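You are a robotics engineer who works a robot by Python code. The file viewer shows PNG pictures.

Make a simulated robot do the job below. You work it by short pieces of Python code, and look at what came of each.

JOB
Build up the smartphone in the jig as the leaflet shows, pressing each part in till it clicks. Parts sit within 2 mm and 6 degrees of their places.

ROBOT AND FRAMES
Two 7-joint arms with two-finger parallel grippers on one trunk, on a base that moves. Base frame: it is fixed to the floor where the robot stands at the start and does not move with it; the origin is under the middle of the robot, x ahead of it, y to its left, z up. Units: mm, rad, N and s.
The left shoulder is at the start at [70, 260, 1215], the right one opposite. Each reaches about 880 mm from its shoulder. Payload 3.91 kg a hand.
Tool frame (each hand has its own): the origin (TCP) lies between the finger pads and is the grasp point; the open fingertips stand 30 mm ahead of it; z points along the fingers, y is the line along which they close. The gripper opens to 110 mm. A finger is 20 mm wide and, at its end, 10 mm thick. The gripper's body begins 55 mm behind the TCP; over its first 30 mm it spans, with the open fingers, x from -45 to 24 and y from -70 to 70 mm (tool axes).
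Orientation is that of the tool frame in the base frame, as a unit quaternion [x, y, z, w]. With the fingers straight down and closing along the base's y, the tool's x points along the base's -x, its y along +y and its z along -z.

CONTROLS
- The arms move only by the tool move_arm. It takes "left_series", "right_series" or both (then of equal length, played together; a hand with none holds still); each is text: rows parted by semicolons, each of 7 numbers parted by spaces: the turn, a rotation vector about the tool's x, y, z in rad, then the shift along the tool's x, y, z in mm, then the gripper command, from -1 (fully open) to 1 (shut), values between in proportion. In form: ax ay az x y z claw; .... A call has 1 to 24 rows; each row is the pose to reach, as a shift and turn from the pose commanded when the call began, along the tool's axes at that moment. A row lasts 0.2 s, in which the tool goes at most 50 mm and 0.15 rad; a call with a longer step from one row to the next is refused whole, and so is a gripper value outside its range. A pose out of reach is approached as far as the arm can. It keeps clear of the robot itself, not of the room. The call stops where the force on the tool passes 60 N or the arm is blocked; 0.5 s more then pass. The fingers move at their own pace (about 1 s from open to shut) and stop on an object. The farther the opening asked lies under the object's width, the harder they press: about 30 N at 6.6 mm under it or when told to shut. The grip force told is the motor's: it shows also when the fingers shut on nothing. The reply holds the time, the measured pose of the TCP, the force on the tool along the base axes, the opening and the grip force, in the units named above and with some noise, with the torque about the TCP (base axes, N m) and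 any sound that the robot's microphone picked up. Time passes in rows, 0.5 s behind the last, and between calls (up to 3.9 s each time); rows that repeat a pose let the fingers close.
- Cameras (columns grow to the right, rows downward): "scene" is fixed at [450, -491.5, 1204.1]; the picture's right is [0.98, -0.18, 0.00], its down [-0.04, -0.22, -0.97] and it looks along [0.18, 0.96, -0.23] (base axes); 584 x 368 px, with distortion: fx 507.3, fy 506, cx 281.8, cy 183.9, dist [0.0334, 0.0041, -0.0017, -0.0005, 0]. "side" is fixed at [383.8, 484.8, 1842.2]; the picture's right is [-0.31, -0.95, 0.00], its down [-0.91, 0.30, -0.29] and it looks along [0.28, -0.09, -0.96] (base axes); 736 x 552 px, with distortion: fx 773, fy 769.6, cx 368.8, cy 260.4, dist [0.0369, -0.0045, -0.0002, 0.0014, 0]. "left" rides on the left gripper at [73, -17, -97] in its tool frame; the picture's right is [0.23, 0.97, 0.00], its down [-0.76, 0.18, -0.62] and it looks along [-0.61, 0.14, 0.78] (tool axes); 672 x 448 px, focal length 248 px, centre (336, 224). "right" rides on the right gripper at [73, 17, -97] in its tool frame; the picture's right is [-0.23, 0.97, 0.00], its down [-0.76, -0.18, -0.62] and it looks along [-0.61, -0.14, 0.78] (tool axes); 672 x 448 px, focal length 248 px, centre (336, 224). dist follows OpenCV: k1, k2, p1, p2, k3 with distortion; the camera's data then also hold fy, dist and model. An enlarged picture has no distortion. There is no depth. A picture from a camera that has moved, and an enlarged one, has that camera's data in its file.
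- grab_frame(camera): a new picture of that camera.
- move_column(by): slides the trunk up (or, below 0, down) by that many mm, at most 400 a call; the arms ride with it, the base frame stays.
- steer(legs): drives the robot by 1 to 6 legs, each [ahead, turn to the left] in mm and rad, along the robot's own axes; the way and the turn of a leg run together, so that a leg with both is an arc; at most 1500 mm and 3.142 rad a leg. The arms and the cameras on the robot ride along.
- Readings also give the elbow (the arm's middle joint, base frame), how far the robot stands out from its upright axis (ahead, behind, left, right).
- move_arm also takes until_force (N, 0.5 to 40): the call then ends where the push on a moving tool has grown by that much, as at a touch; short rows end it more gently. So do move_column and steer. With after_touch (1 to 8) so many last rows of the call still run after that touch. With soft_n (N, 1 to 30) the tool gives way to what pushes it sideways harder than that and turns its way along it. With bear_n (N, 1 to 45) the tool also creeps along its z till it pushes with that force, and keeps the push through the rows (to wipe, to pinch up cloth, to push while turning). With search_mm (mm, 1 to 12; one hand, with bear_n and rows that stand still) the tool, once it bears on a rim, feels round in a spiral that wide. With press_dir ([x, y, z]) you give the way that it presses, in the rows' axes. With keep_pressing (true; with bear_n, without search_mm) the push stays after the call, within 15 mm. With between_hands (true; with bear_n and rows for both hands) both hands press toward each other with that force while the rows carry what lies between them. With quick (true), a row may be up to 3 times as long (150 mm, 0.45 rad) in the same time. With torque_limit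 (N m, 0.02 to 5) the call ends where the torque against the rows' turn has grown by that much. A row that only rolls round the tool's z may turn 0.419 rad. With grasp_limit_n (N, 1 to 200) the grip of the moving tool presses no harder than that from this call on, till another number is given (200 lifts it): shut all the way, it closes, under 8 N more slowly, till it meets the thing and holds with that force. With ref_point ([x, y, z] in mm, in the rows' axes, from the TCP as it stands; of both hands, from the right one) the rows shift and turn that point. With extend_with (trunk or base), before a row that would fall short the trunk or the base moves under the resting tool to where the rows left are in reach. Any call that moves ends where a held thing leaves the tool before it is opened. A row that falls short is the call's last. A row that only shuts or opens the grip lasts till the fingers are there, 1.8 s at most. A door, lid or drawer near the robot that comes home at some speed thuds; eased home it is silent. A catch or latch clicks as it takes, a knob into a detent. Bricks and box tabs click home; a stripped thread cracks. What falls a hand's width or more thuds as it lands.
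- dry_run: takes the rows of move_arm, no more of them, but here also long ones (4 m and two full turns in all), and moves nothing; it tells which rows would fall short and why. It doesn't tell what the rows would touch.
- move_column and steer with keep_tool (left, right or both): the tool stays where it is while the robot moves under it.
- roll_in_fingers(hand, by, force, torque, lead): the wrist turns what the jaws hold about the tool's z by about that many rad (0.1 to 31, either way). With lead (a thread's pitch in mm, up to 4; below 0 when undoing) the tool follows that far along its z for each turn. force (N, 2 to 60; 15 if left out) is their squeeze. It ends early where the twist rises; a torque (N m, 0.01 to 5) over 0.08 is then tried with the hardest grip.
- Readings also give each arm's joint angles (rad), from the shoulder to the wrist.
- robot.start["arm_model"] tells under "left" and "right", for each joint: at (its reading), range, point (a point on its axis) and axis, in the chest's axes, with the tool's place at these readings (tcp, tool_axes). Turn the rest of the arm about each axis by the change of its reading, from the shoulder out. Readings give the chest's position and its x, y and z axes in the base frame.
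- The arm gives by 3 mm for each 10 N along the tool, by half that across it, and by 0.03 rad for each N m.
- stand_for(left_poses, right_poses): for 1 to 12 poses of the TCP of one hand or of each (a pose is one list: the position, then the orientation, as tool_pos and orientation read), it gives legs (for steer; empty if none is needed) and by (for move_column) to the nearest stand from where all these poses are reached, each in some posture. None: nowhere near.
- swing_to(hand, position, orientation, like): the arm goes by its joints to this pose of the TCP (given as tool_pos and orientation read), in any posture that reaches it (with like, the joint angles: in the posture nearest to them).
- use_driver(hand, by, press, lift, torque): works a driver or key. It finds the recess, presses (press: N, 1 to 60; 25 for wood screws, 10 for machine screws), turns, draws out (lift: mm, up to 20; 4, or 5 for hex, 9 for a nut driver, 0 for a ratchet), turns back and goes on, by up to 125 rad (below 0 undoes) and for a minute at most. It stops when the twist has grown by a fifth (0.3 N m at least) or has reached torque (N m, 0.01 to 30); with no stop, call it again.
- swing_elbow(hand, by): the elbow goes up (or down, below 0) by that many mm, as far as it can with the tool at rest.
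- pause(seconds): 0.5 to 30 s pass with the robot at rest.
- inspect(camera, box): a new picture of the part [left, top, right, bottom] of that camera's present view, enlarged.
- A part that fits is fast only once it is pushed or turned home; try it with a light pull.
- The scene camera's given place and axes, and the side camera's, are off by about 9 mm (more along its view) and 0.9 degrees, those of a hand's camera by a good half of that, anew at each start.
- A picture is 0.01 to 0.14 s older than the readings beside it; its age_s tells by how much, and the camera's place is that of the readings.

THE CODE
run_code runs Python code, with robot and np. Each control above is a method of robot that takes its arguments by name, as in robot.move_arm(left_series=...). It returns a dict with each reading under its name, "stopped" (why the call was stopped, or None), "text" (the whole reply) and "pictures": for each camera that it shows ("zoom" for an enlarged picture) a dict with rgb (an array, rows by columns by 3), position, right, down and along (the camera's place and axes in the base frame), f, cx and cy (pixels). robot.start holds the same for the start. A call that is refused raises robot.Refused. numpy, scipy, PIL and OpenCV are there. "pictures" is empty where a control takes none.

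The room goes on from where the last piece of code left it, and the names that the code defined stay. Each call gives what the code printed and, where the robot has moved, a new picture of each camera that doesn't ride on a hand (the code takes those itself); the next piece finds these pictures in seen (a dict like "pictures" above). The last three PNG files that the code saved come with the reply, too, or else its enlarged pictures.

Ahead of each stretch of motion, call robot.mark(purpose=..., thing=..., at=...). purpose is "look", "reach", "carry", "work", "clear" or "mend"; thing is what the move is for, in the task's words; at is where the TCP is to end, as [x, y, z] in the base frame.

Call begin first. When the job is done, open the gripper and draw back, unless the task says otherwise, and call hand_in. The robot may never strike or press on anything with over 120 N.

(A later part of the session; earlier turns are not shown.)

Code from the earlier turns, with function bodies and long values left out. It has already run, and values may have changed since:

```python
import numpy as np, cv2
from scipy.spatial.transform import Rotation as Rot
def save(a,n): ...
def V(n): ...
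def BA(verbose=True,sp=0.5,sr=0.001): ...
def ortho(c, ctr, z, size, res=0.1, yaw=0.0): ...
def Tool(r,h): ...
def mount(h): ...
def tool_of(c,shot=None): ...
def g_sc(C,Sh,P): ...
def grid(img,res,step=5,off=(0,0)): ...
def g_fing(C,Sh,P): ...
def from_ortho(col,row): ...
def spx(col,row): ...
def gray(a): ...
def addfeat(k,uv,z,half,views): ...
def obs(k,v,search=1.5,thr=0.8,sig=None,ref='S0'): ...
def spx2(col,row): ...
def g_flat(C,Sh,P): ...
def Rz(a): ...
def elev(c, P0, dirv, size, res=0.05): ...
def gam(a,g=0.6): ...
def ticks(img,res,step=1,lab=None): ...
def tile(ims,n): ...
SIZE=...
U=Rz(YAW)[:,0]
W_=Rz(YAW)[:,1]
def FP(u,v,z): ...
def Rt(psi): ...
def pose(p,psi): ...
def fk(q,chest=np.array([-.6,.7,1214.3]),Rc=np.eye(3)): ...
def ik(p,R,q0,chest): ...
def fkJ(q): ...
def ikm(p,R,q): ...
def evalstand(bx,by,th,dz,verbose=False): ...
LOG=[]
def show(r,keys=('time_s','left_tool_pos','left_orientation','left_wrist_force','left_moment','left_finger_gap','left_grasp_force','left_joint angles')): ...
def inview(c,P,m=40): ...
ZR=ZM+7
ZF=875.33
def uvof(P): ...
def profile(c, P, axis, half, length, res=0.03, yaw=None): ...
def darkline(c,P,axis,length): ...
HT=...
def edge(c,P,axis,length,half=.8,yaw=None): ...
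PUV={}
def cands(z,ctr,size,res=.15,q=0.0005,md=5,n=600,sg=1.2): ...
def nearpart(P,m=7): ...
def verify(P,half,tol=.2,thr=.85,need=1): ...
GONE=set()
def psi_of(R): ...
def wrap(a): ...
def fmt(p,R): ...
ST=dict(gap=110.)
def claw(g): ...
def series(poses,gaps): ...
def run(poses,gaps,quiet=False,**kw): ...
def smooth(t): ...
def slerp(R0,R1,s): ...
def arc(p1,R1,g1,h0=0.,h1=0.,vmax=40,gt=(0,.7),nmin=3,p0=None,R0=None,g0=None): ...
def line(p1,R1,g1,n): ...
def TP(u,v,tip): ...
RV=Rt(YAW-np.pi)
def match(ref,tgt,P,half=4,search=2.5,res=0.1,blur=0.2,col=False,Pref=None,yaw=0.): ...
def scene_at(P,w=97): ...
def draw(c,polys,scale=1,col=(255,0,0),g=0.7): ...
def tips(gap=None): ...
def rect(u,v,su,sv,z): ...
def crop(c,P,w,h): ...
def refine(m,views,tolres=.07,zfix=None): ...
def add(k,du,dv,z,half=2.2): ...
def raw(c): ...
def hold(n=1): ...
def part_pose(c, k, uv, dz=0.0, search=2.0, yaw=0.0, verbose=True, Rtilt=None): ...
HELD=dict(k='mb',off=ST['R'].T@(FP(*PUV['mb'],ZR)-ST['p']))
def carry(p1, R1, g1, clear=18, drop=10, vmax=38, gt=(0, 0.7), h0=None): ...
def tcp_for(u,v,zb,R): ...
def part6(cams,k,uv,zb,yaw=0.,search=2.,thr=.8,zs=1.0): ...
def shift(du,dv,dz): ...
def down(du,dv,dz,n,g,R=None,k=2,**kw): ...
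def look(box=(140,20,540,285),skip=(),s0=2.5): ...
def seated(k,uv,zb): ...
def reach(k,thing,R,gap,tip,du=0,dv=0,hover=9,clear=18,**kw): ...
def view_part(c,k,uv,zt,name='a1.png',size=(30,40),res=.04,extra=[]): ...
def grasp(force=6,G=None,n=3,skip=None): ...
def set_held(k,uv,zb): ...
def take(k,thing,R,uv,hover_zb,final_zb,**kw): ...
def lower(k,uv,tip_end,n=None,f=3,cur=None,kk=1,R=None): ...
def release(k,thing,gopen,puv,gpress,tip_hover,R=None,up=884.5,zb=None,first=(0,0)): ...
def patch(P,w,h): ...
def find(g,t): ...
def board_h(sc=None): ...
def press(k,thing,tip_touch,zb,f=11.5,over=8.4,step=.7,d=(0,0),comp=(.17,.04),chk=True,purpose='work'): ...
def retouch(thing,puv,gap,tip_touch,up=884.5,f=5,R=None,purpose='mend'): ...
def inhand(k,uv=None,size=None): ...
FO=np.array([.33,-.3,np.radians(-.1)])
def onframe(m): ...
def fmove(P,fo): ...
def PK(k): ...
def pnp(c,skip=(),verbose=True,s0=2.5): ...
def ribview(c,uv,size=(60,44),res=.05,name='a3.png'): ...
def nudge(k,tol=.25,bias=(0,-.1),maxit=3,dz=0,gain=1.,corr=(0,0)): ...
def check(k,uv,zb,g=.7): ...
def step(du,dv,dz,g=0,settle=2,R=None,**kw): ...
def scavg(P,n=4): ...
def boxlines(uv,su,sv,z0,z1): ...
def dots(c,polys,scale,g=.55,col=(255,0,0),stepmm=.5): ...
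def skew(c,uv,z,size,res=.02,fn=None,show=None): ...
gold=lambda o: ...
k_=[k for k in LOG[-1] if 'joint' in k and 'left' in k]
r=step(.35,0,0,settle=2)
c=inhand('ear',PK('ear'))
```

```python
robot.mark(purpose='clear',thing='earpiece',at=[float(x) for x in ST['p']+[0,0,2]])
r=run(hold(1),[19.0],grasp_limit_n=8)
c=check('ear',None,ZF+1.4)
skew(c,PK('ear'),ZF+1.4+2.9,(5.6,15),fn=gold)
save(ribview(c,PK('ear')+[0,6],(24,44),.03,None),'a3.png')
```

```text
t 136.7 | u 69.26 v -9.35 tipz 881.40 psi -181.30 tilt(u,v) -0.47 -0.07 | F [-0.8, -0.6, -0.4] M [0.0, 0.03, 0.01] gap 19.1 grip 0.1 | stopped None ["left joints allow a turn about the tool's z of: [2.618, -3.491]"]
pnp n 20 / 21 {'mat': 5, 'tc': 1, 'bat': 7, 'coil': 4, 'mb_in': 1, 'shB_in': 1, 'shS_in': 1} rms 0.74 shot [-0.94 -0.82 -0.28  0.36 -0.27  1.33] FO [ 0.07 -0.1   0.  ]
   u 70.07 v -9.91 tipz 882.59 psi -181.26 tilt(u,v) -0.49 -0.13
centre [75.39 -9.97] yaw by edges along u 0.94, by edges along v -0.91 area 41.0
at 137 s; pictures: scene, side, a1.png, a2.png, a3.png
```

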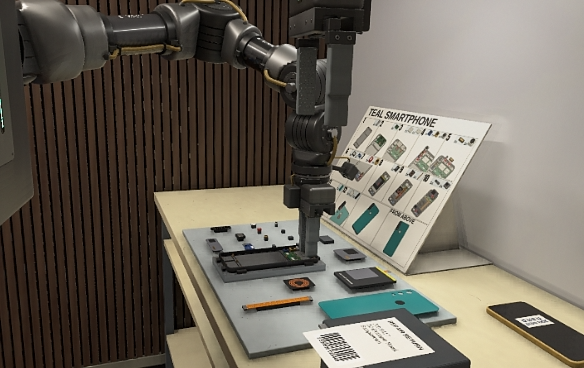

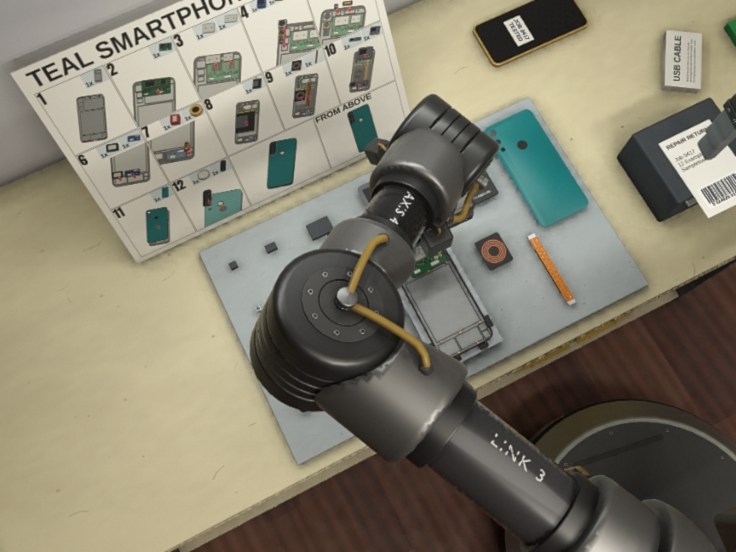

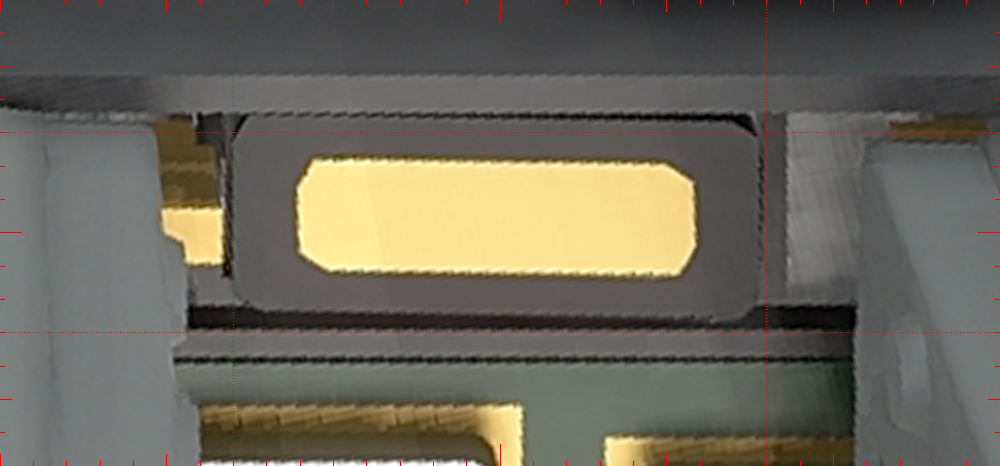

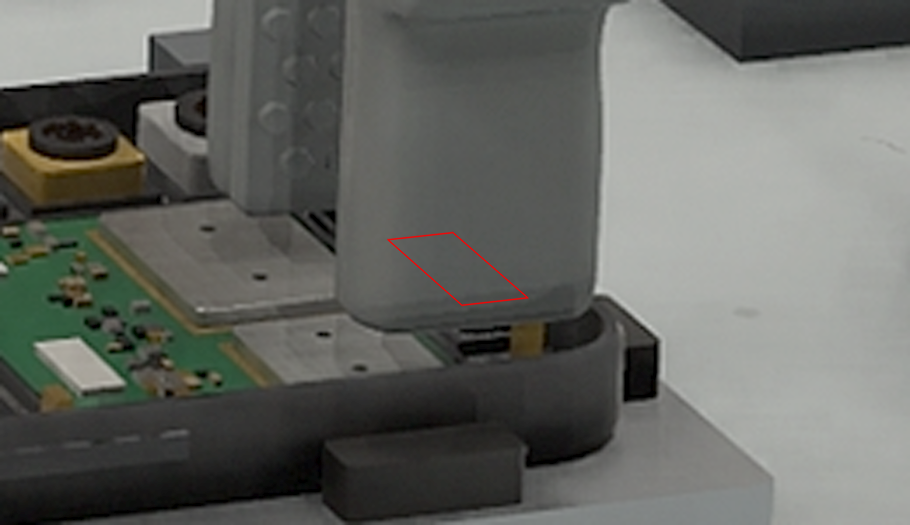

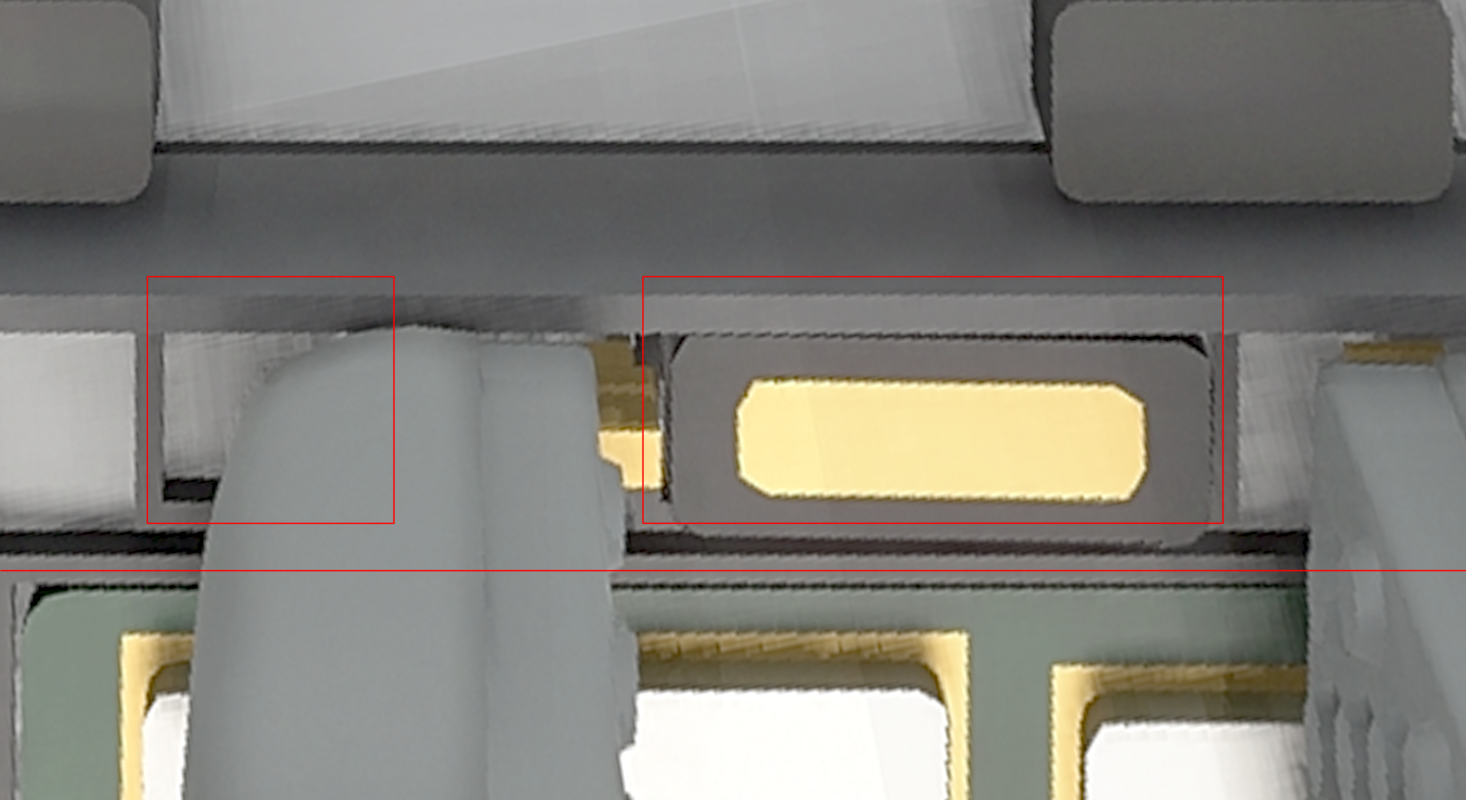

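```python
def tiltv(R,deg): return Rot.from_rotvec(W_*np.radians(deg)).as_matrix()@R
def tiltu(R,deg): return Rot.from_rotvec(U*np.radians(deg)).as_matrix()@R
FO[:]=[.2,-.15,0]
RP=tiltv(RV,2.5);G=TP(68.2,-.1,883.4)
robot.mark(purpose='work',thing='earpiece',at=[float(x) for x in TP(68.2,-.1,880)])
p1=shift(-.5,.5,1.6)
ps,gs=arc(G,RP,12,1.5,2,vmax=5,gt=(0,.7),nmin=3,p0=p1)
r=run([(p1,ST['R'])]+ps+[ps[-1]],[19]+gs+[12],grasp_limit_n=200)
c=check('ear',None,ZF+1.4)
```

```text
t 138.3 | u 67.32 v 0.07 tipz 880.70 psi -180.38 tilt(u,v) -1.94 0.16 | F [0.3, 0.8, -0.6] M [-0.01, 0.0, 0.0] gap 11.8 grip 0.0 | stopped None ["left joints allow a turn about the tool's z of: [2.618, -3.491]"]
pnp n 19 / 21 {'mat': 5, 'tc': 1, 'bat': 6, 'coil': 4, 'sub': 1, 'shB_in': 1, 'shS_in': 1} rms 0.84 shot [ 1.26  0.42 -0.04 -0.4  -0.42  2.08] FO [ 0.2  -0.15  0.  ]
   u 68.85 v -0.31 tipz 882.88 psi -180.29 tilt(u,v) -1.96 0.23
at 138 s; pictures: scene, side, a1.png, a2.png
```

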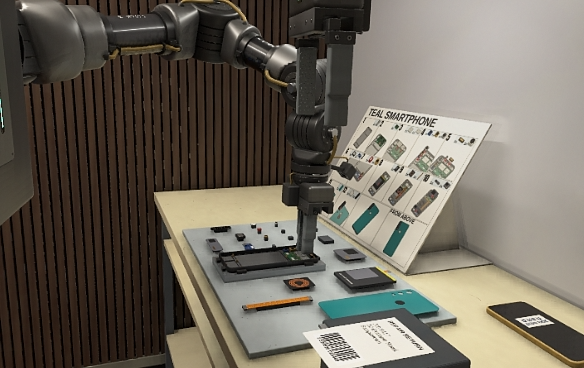

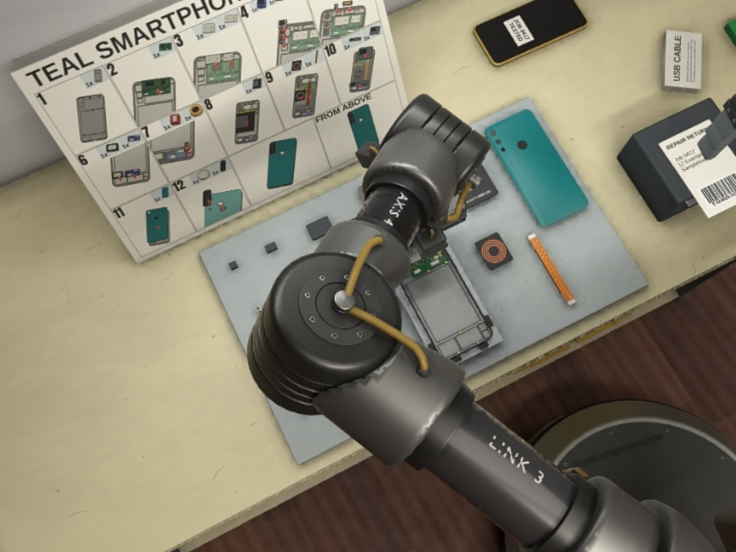

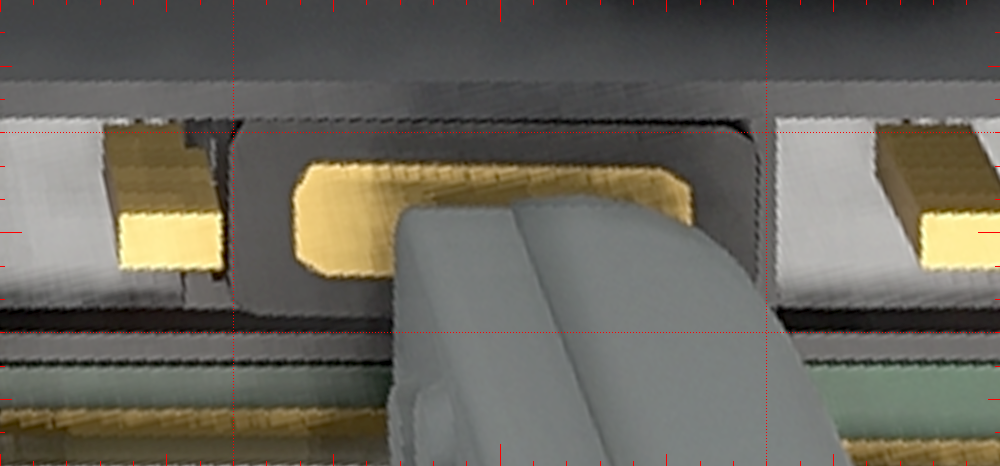

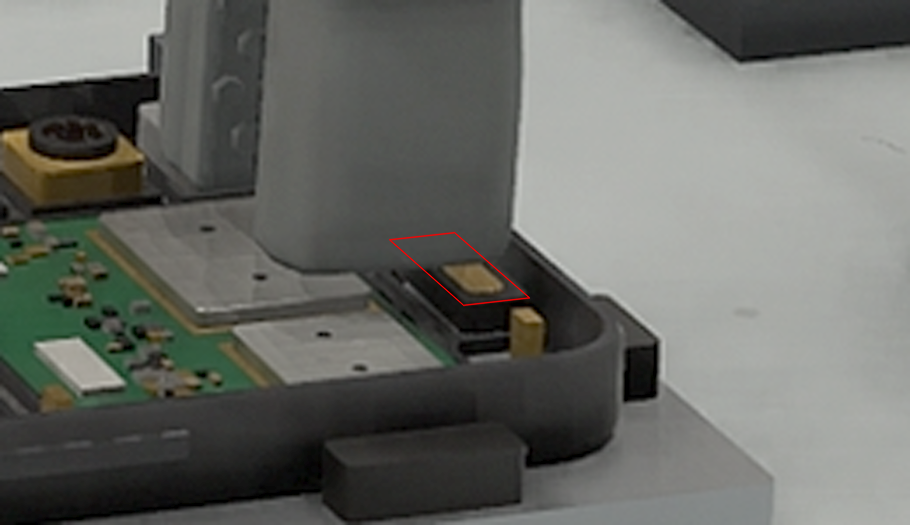

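```python
c=press('ear','earpiece',881.3,ZF,f=9,over=7.5,d=(-.6,0),comp=(.06,.0))
```

```text
t 140.6 | u 68.10 v -0.16 tipz 877.60 psi -180.38 tilt(u,v) -1.94 0.16 | F [0.2, 0.6, 2.1] M [-0.04, 0.0, 0.01] gap 11.8 grip 0.1 | stopped stopped in row 9 (left hand): the force on the tool changed by as much as was asked; the commanded pose now lies on the row's line, as far along as the tool got ["left joints allow a turn about the tool's z of: [2.618, -3.491]", 'heard: snap', "stopped in row 9 (left hand): the force on the tool changed by as much as was asked; the commanded pose now lies on the row's line, as far along as the tool got"]
HEARD ['heard: snap'] 10 rows
pnp n 18 / 20 {'mat': 5, 'tc': 1, 'bat': 6, 'coil': 4, 'frame': 1, 'sub': 1} rms 0.75 shot [ 0.2   0.27  0.29 -0.47  0.03  2.13] FO [ 0.2  -0.15  0.  ]
   u 68.04 v -0.72 tipz 879.79 psi -180.30 tilt(u,v) -1.93 0.23
at 141 s; pictures: scene, side, a1.png, a2.png
```

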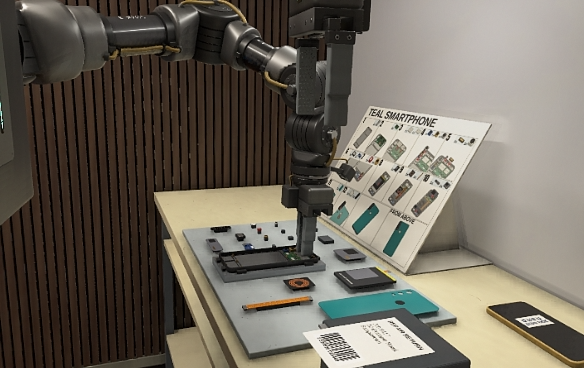

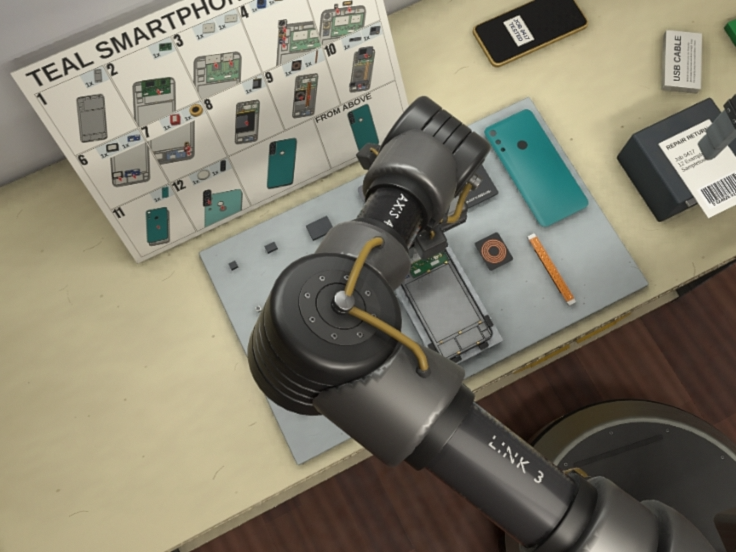

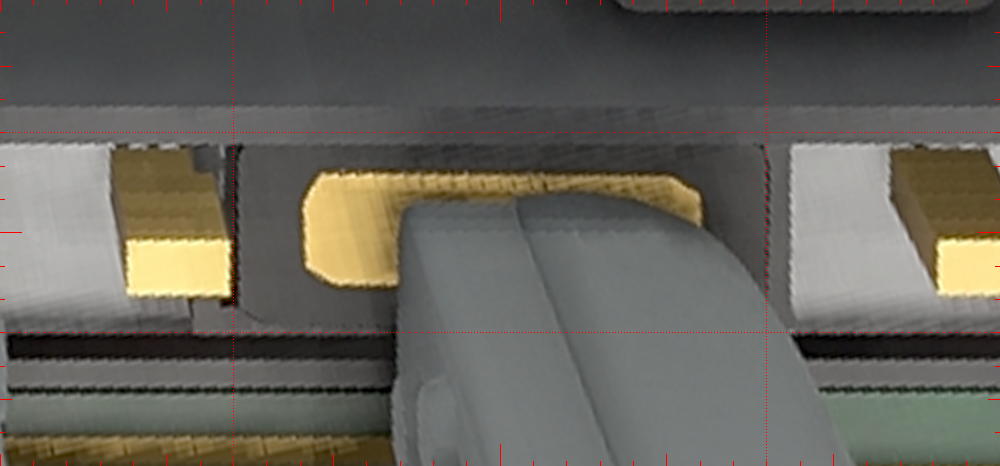

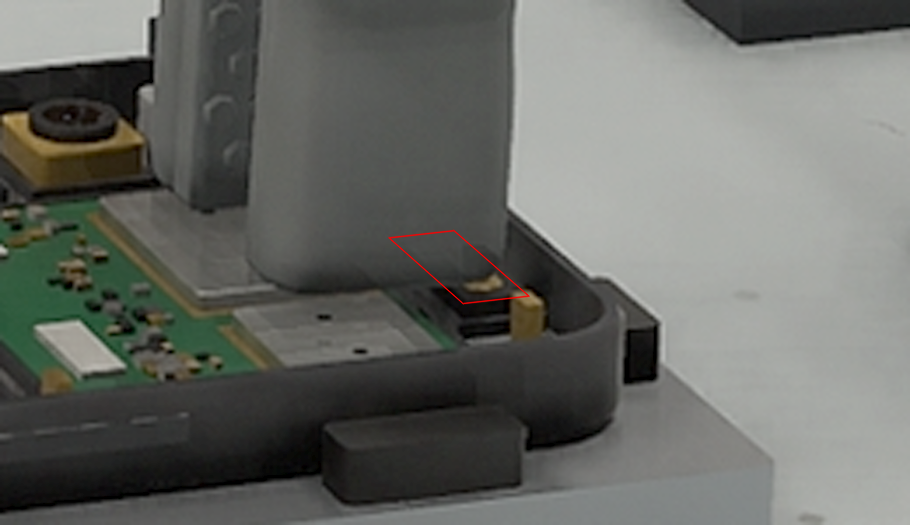

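```python
c=reach('camF','front camera',RV,13,ZR+2.9,du=-1,hover=6.5,clear=16)
C0=c
save(view_part(c,'camF',PUV['camF'],ZR+HT['camF'],None,(22,26),.03),'a1.png')
sc=scene_at(FP(*PK('ear'),ZF+3));save(draw(crop(sc,FP(*PK('ear'),ZF+3),260,150),[rect(*PK('ear'),*SIZE['ear'],ZF+HT['ear'])],3.5),'a2.png')
```

```text
t 143.8 | u 87.18 v 216.96 tipz 873.80 psi -179.81 tilt(u,v) -0.35 -0.09 | F [0.4, 0.3, -0.3] M [-0.02, -0.02, 0.01] gap 12.4 grip 0.1 | stopped None ["left joints allow a turn about the tool's z of: [1.92, -4.189]"]
pnp n 14 / 14 {'mat': 13, 'motor': 1} rms 0.64 shot [ 1.31 -0.48 -0.83 -0.66 -1.67  1.56] FO [ 0.2  -0.15  0.  ]
   u 87.42 v 214.42 tipz 874.82 psi -179.84 tilt(u,v) -0.35 -0.05
   want u 87.65 v 214.00 tipz 870.32 psi -180.00 tilt(u,v) 0.00 0.00
at 144 s; pictures: scene, side, a1.png, a2.png
```

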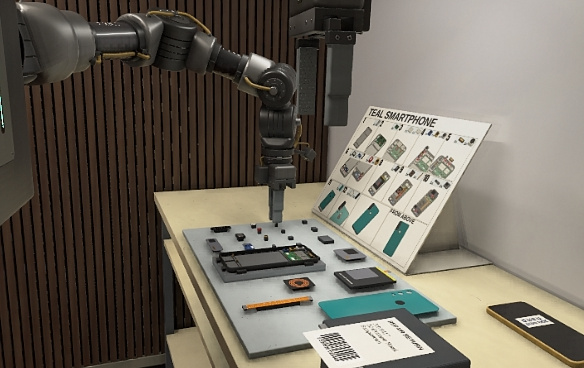

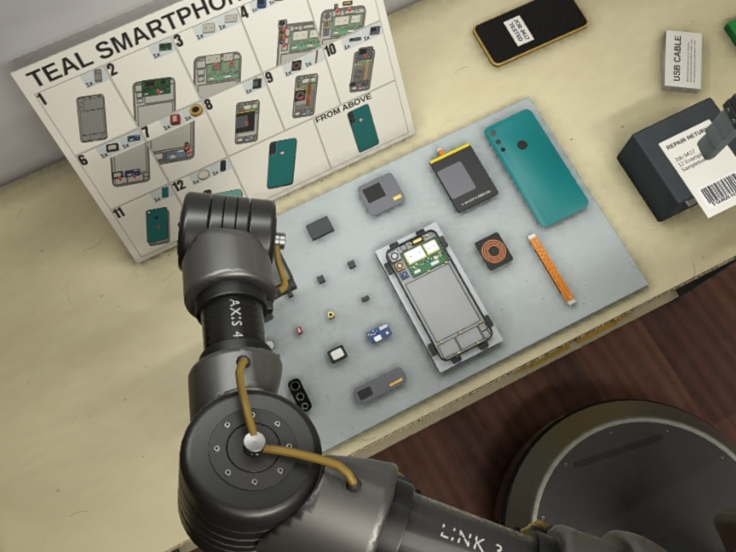

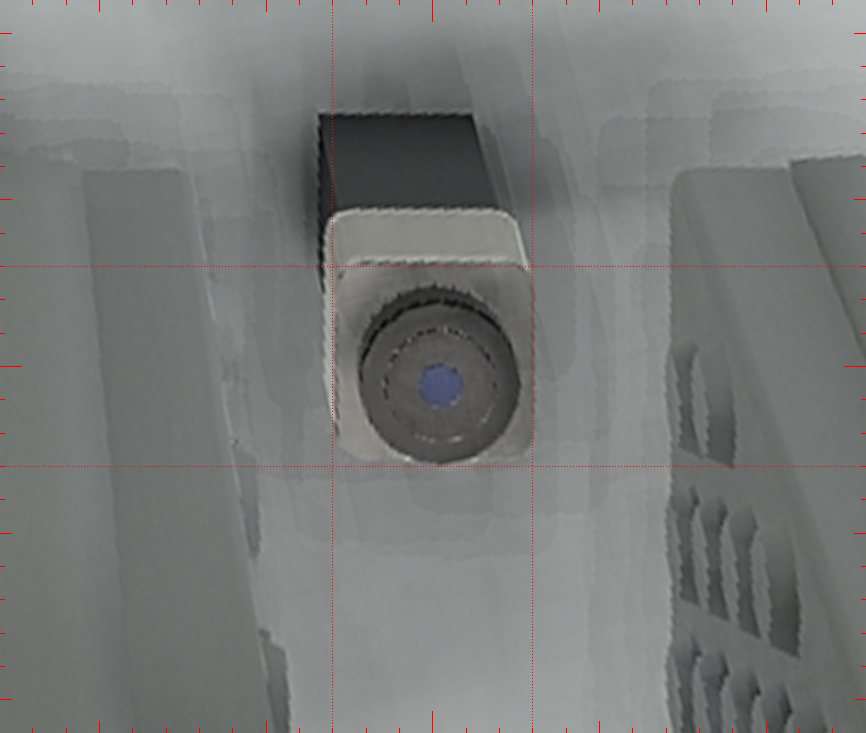

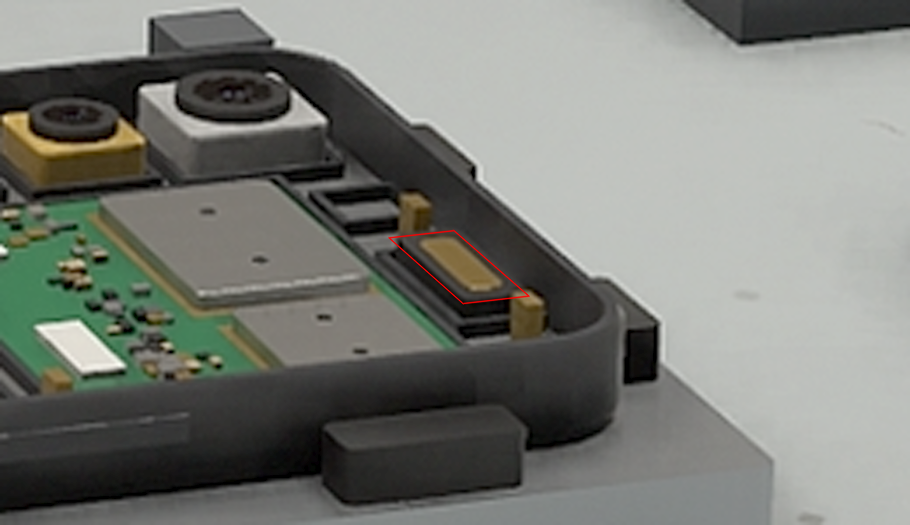

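```python
PUV['camF']=(88.77,213.93)
G=shift(0,-.3,870.3-874.82)
ps,gs=line(G,ST['R'],13,2);r=run(ps+[ps[-1]],gs+[13]);c=look();C0=c
save(view_part(c,'camF',PUV['camF'],ZR+HT['camF'],None,(22,26),.025),'a1.png')
sc=scene_at(FP(*PUV['camF'],ZR));save(dots(crop(sc,FP(*PUV['camF'],ZR),150,100),boxlines(PUV['camF'],6,6,ZR,ZR+2.85),7),'a2.png')
```

```text
t 144.4 | u 87.93 v 214.71 tipz 868.60 psi -179.81 tilt(u,v) -0.35 -0.09 | F [-0.4, 0.7, 0.2] M [0.0, -0.04, 0.0] gap 12.4 grip 0.1 | stopped None ["left joints allow a turn about the tool's z of: [1.92, -4.189]"]
pnp n 12 / 12 {'mat': 11, 'motor': 1} rms 0.67 shot [ 0.86 -0.12 -0.32 -1.39 -1.48  2.72] FO [ 0.2  -0.15  0.  ]
   u 86.99 v 212.98 tipz 869.90 psi -179.80 tilt(u,v) -0.35 -0.06
at 144 s; pictures: scene, side, a1.png, a2.png
```

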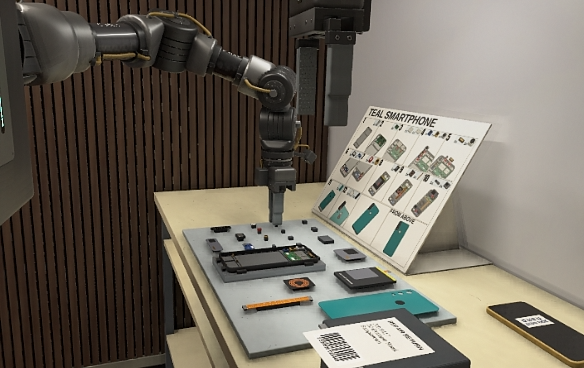

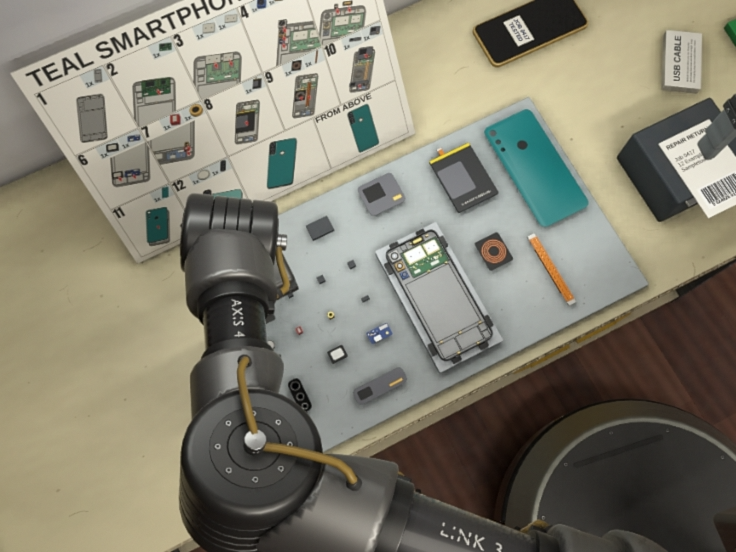

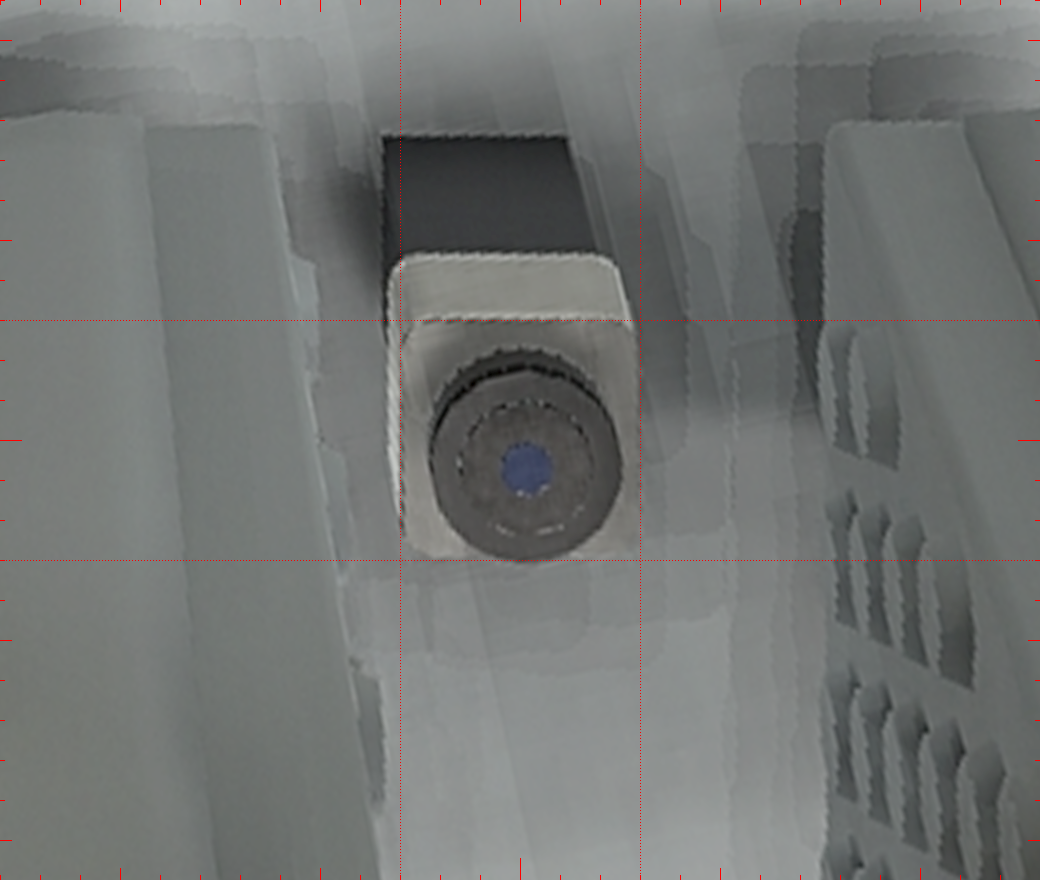

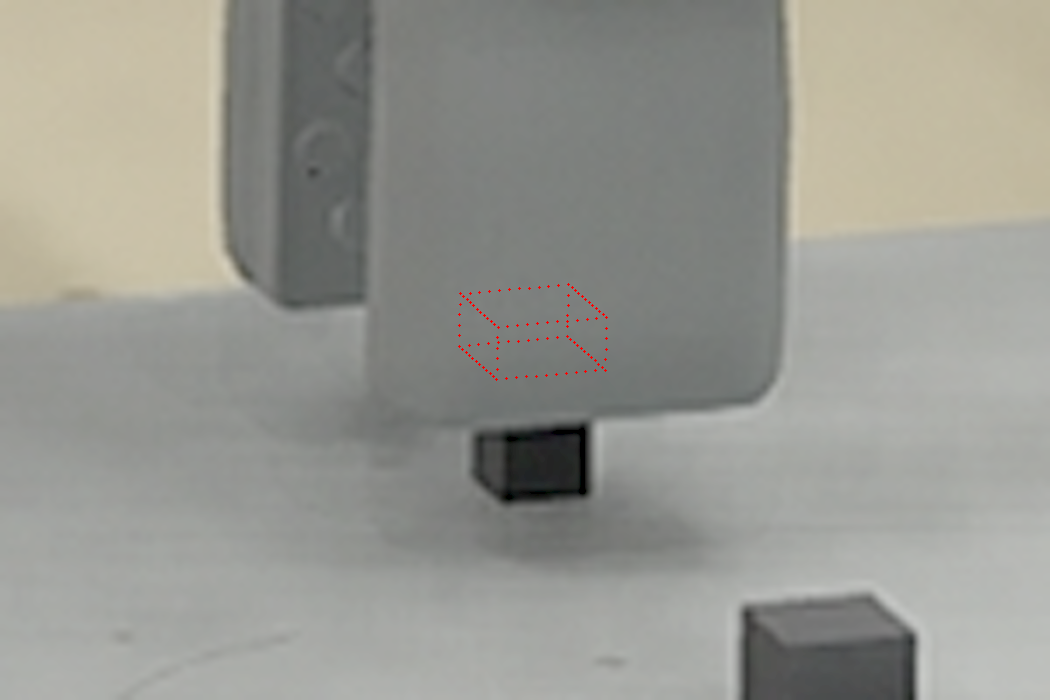

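```python
p=shift(0,.6,.2);r=run([(p,ST['R'])]*3,[13,13,0],grasp_limit_n=7);GONE.add('camF');c=look()
set_held('camF',(PUV['camF'][0],uvof(ST['p'])[1]),ZR)
ST['Pb']=ST['p']+ST['R']@HELD['off']
save(view_part(c,'camF',uvof(ST['Pb']),ZR+HT['camF'],None,(22,26),.025),'a1.png')
blue=lambda o:np.clip((o[...,2]-o[...,0]-6)/20,0,1)
skew(C0,PUV['camF'],ZR+4.1,(3,3),res=.01,fn=blue);skew(c,(PUV['camF'][0],uvof(ST['p'])[1]),ZR+4.1,(4,4),res=.01,fn=blue)
```

```text
t 146.2 | u 87.81 v 215.24 tipz 868.50 psi -179.81 tilt(u,v) -0.35 -0.09 | F [0.0, 0.5, 0.4] M [0.01, -0.01, 0.0] gap 5.4 grip 8.1 | stopped None ["left joints allow a turn about the tool's z of: [1.92, -4.189]"]
pnp n 18 / 18 {'mat': 17, 'motor': 1} rms 0.47 shot [ 0.32 -0.32 -1.82 -0.26 -1.21  1.61] FO [ 0.2  -0.15  0.  ]
   u 86.96 v 213.50 tipz 870.04 psi -179.81 tilt(u,v) -0.32 -0.06
held {'k': 'camF', 'off': array([ 1.99, -0.03, 32.6 ])}
centre [ 88.77 213.92] yaw by edges along u 10.31, by edges along v 10.12 area 1.1
centre [ 89.2  213.57] yaw by edges along u 19.33, by edges along v 19.50 area 0.8
at 146 s; pictures: scene, side, a1.png
```

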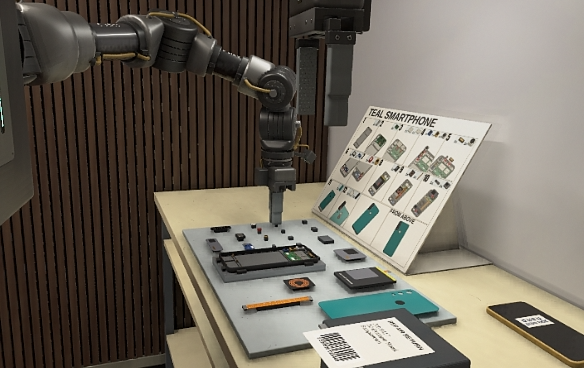

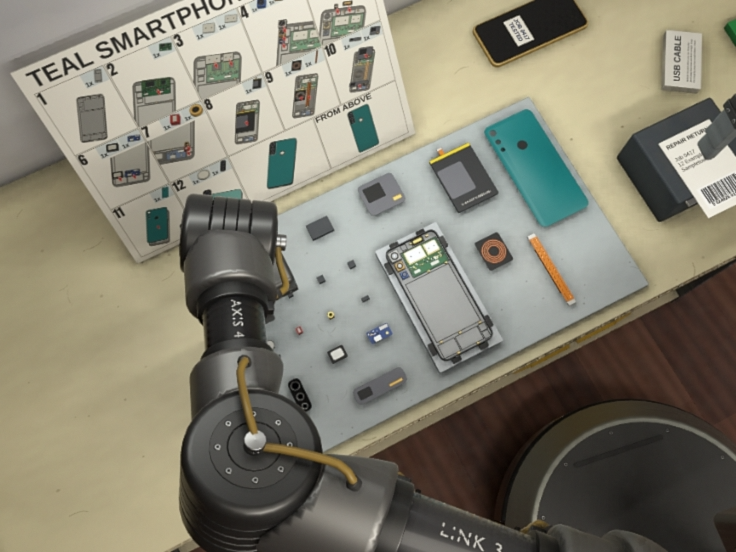

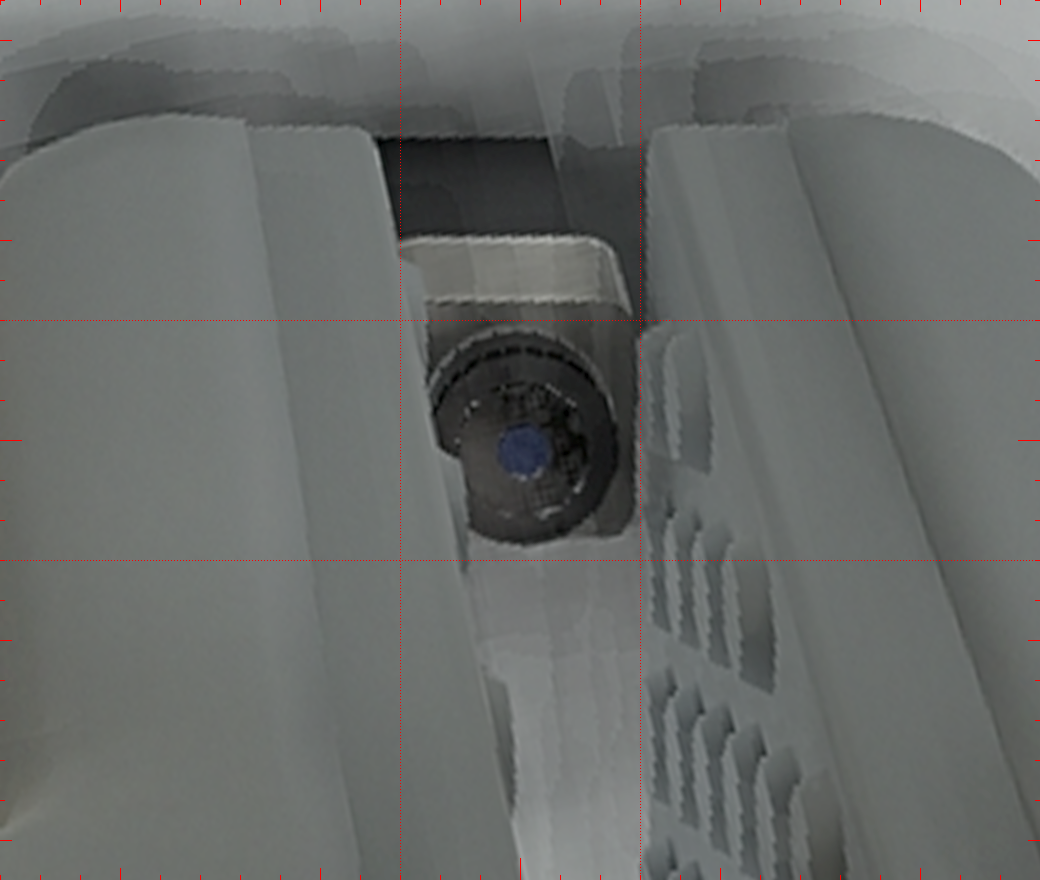

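```python
HELD['off']=np.array([2.46,-.08,32.55])
c=take('camF','front camera',RV,PK('camF'),882.6,880.6,clear=16)
save(ribview(c,PK('camF'),(24,44),.03,None),'a3.png')
skew(c,uvof(ST['Pb']),ST['Pb'][2]+4.1,(3,3),res=.01,fn=blue)
```

```text
t 149.3 | u 72.01 v 13.50 tipz 884.30 psi -179.70 tilt(u,v) 0.21 -0.25 | F [-0.1, 0.0, 0.5] M [0.02, -0.03, 0.0] gap 5.4 grip 7.9 | stopped None ["left joints allow a turn about the tool's z of: [2.618, -3.491]"]
pnp n 29 / 31 {'mat': 10, 'tc': 2, 'bat': 6, 'coil': 4, 'spk': 2, 'motor': 1, 'sub': 1, 'mb_in': 1, 'shS_in': 2} rms 0.86 shot [ 1.23 -0.32  0.45 -0.13 -0.2   1.35] FO [ 0.11 -0.14 -0.02]
   u 72.00 v 12.08 tipz 886.41 psi -179.75 tilt(u,v) 0.22 -0.14
   part by offset [74.58 12.09] zb 883.87 target [75.05  9.74]
   res 0.025 centre px 399.5 279.5
centre [74.53 12.11] yaw by edges along u 7.44, by edges along v 9.24 area 1.0
at 149 s; pictures: scene, side, a1.png, a2.png, a3.png
```

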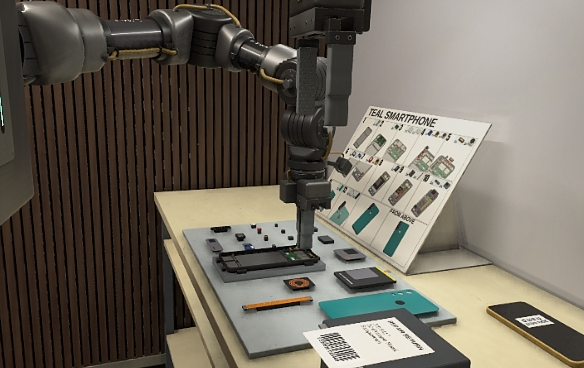

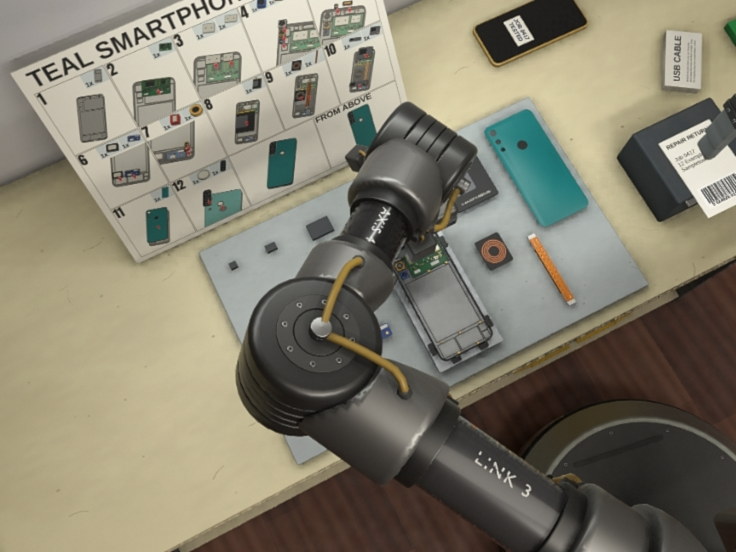

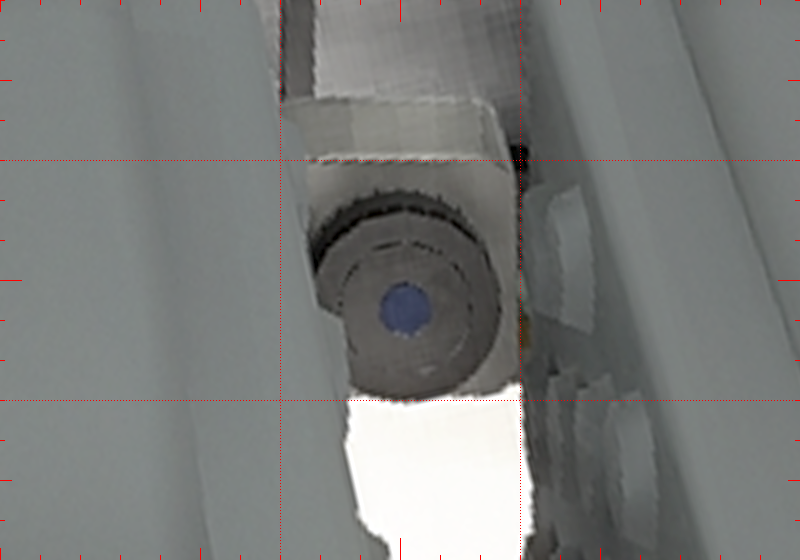

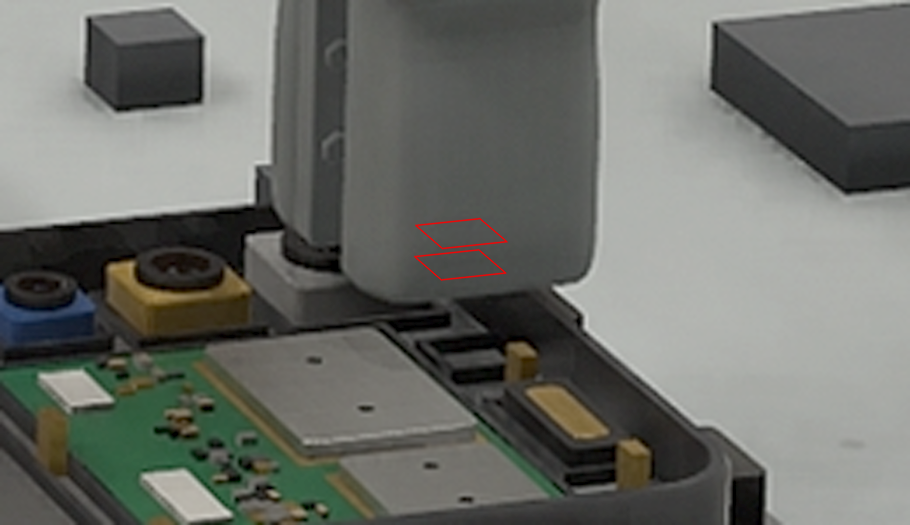

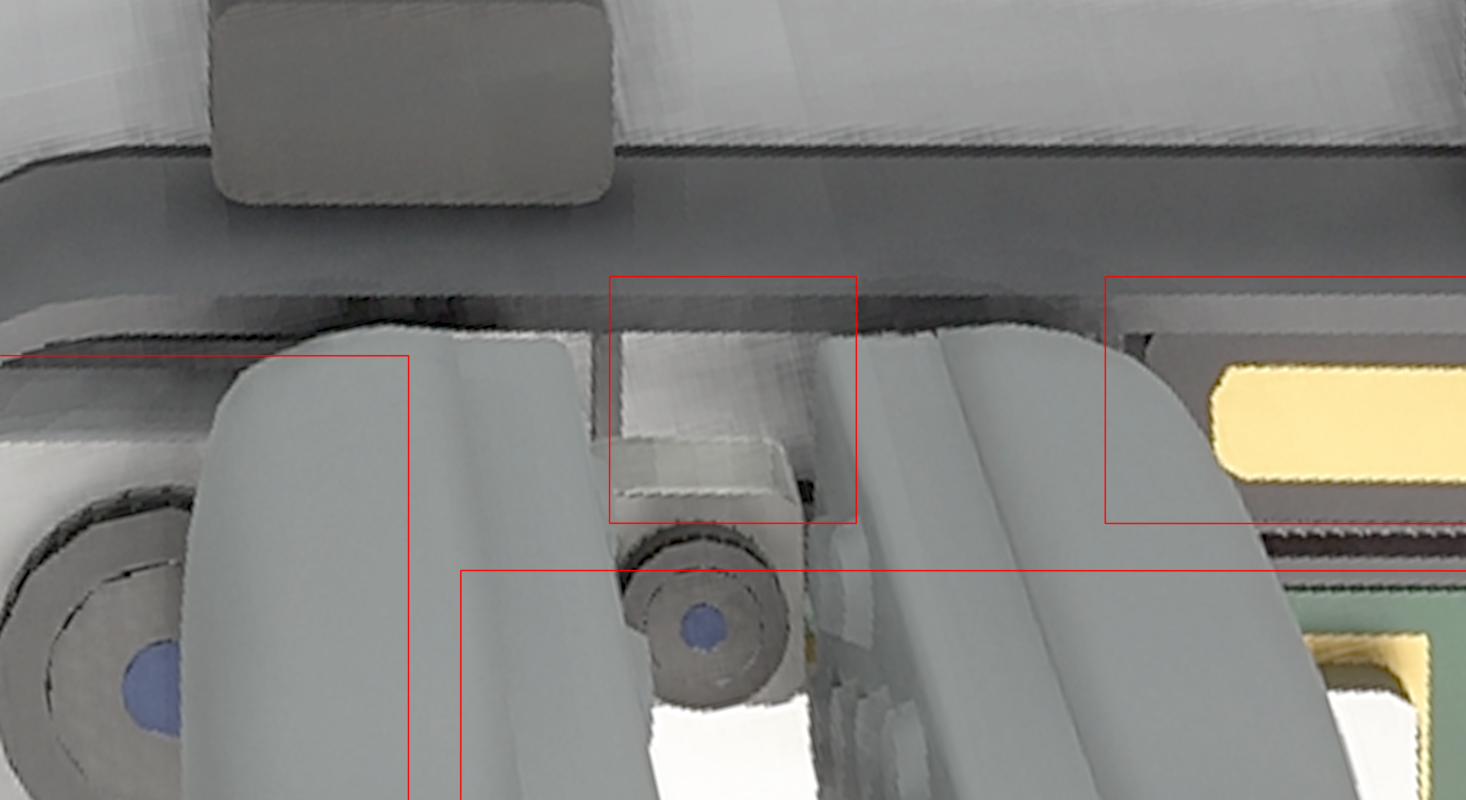

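```python
ps=[(shift(.45,-2.0,-1.2),ST['R']),(shift(.55,-2.3,-3.1),ST['R'])]
r=run(ps+[ps[-1]]*2,[0]*4);print(r.get('left_mean force'))
c=inhand('camF',PK('camF'));save(ribview(c,PK('camF'),(24,44),.03,None),'a3.png')
skew(c,uvof(ST['Pb']),ST['Pb'][2]+4.1,(3,3),res=.01,fn=blue)
```

```text
t 150.2 | u 72.69 v 9.54 tipz 882.50 psi -179.70 tilt(u,v) 0.21 -0.25 | F [0.6, 0.2, 0.3] M [-0.01, -0.02, 0.01] gap 5.4 grip 7.6 | stopped None ["left joints allow a turn about the tool's z of: [2.618, -3.491]"]
[0.14, 0.43, 0.32]
pnp n 22 / 26 {'mat': 8, 'tc': 2, 'bat': 6, 'coil': 4, 'mb_in': 1, 'shS_in': 1} rms 0.82 shot [-0.34 -0.4  -2.15 -0.41 -0.13  1.37] FO [ 0.11 -0.14 -0.02]
   u 72.32 v 8.91 tipz 883.24 psi -179.75 tilt(u,v) 0.22 -0.16
   part by offset [74.9   8.91] zb 880.70 target [74.97  9.72]
   res 0.025 centre px 399.5 279.5
centre [74.85  8.93] yaw by edges along u 12.54, by edges along v 14.33 area 1.0
at 150 s; pictures: scene, side, a1.png, a2.png, a3.png
```

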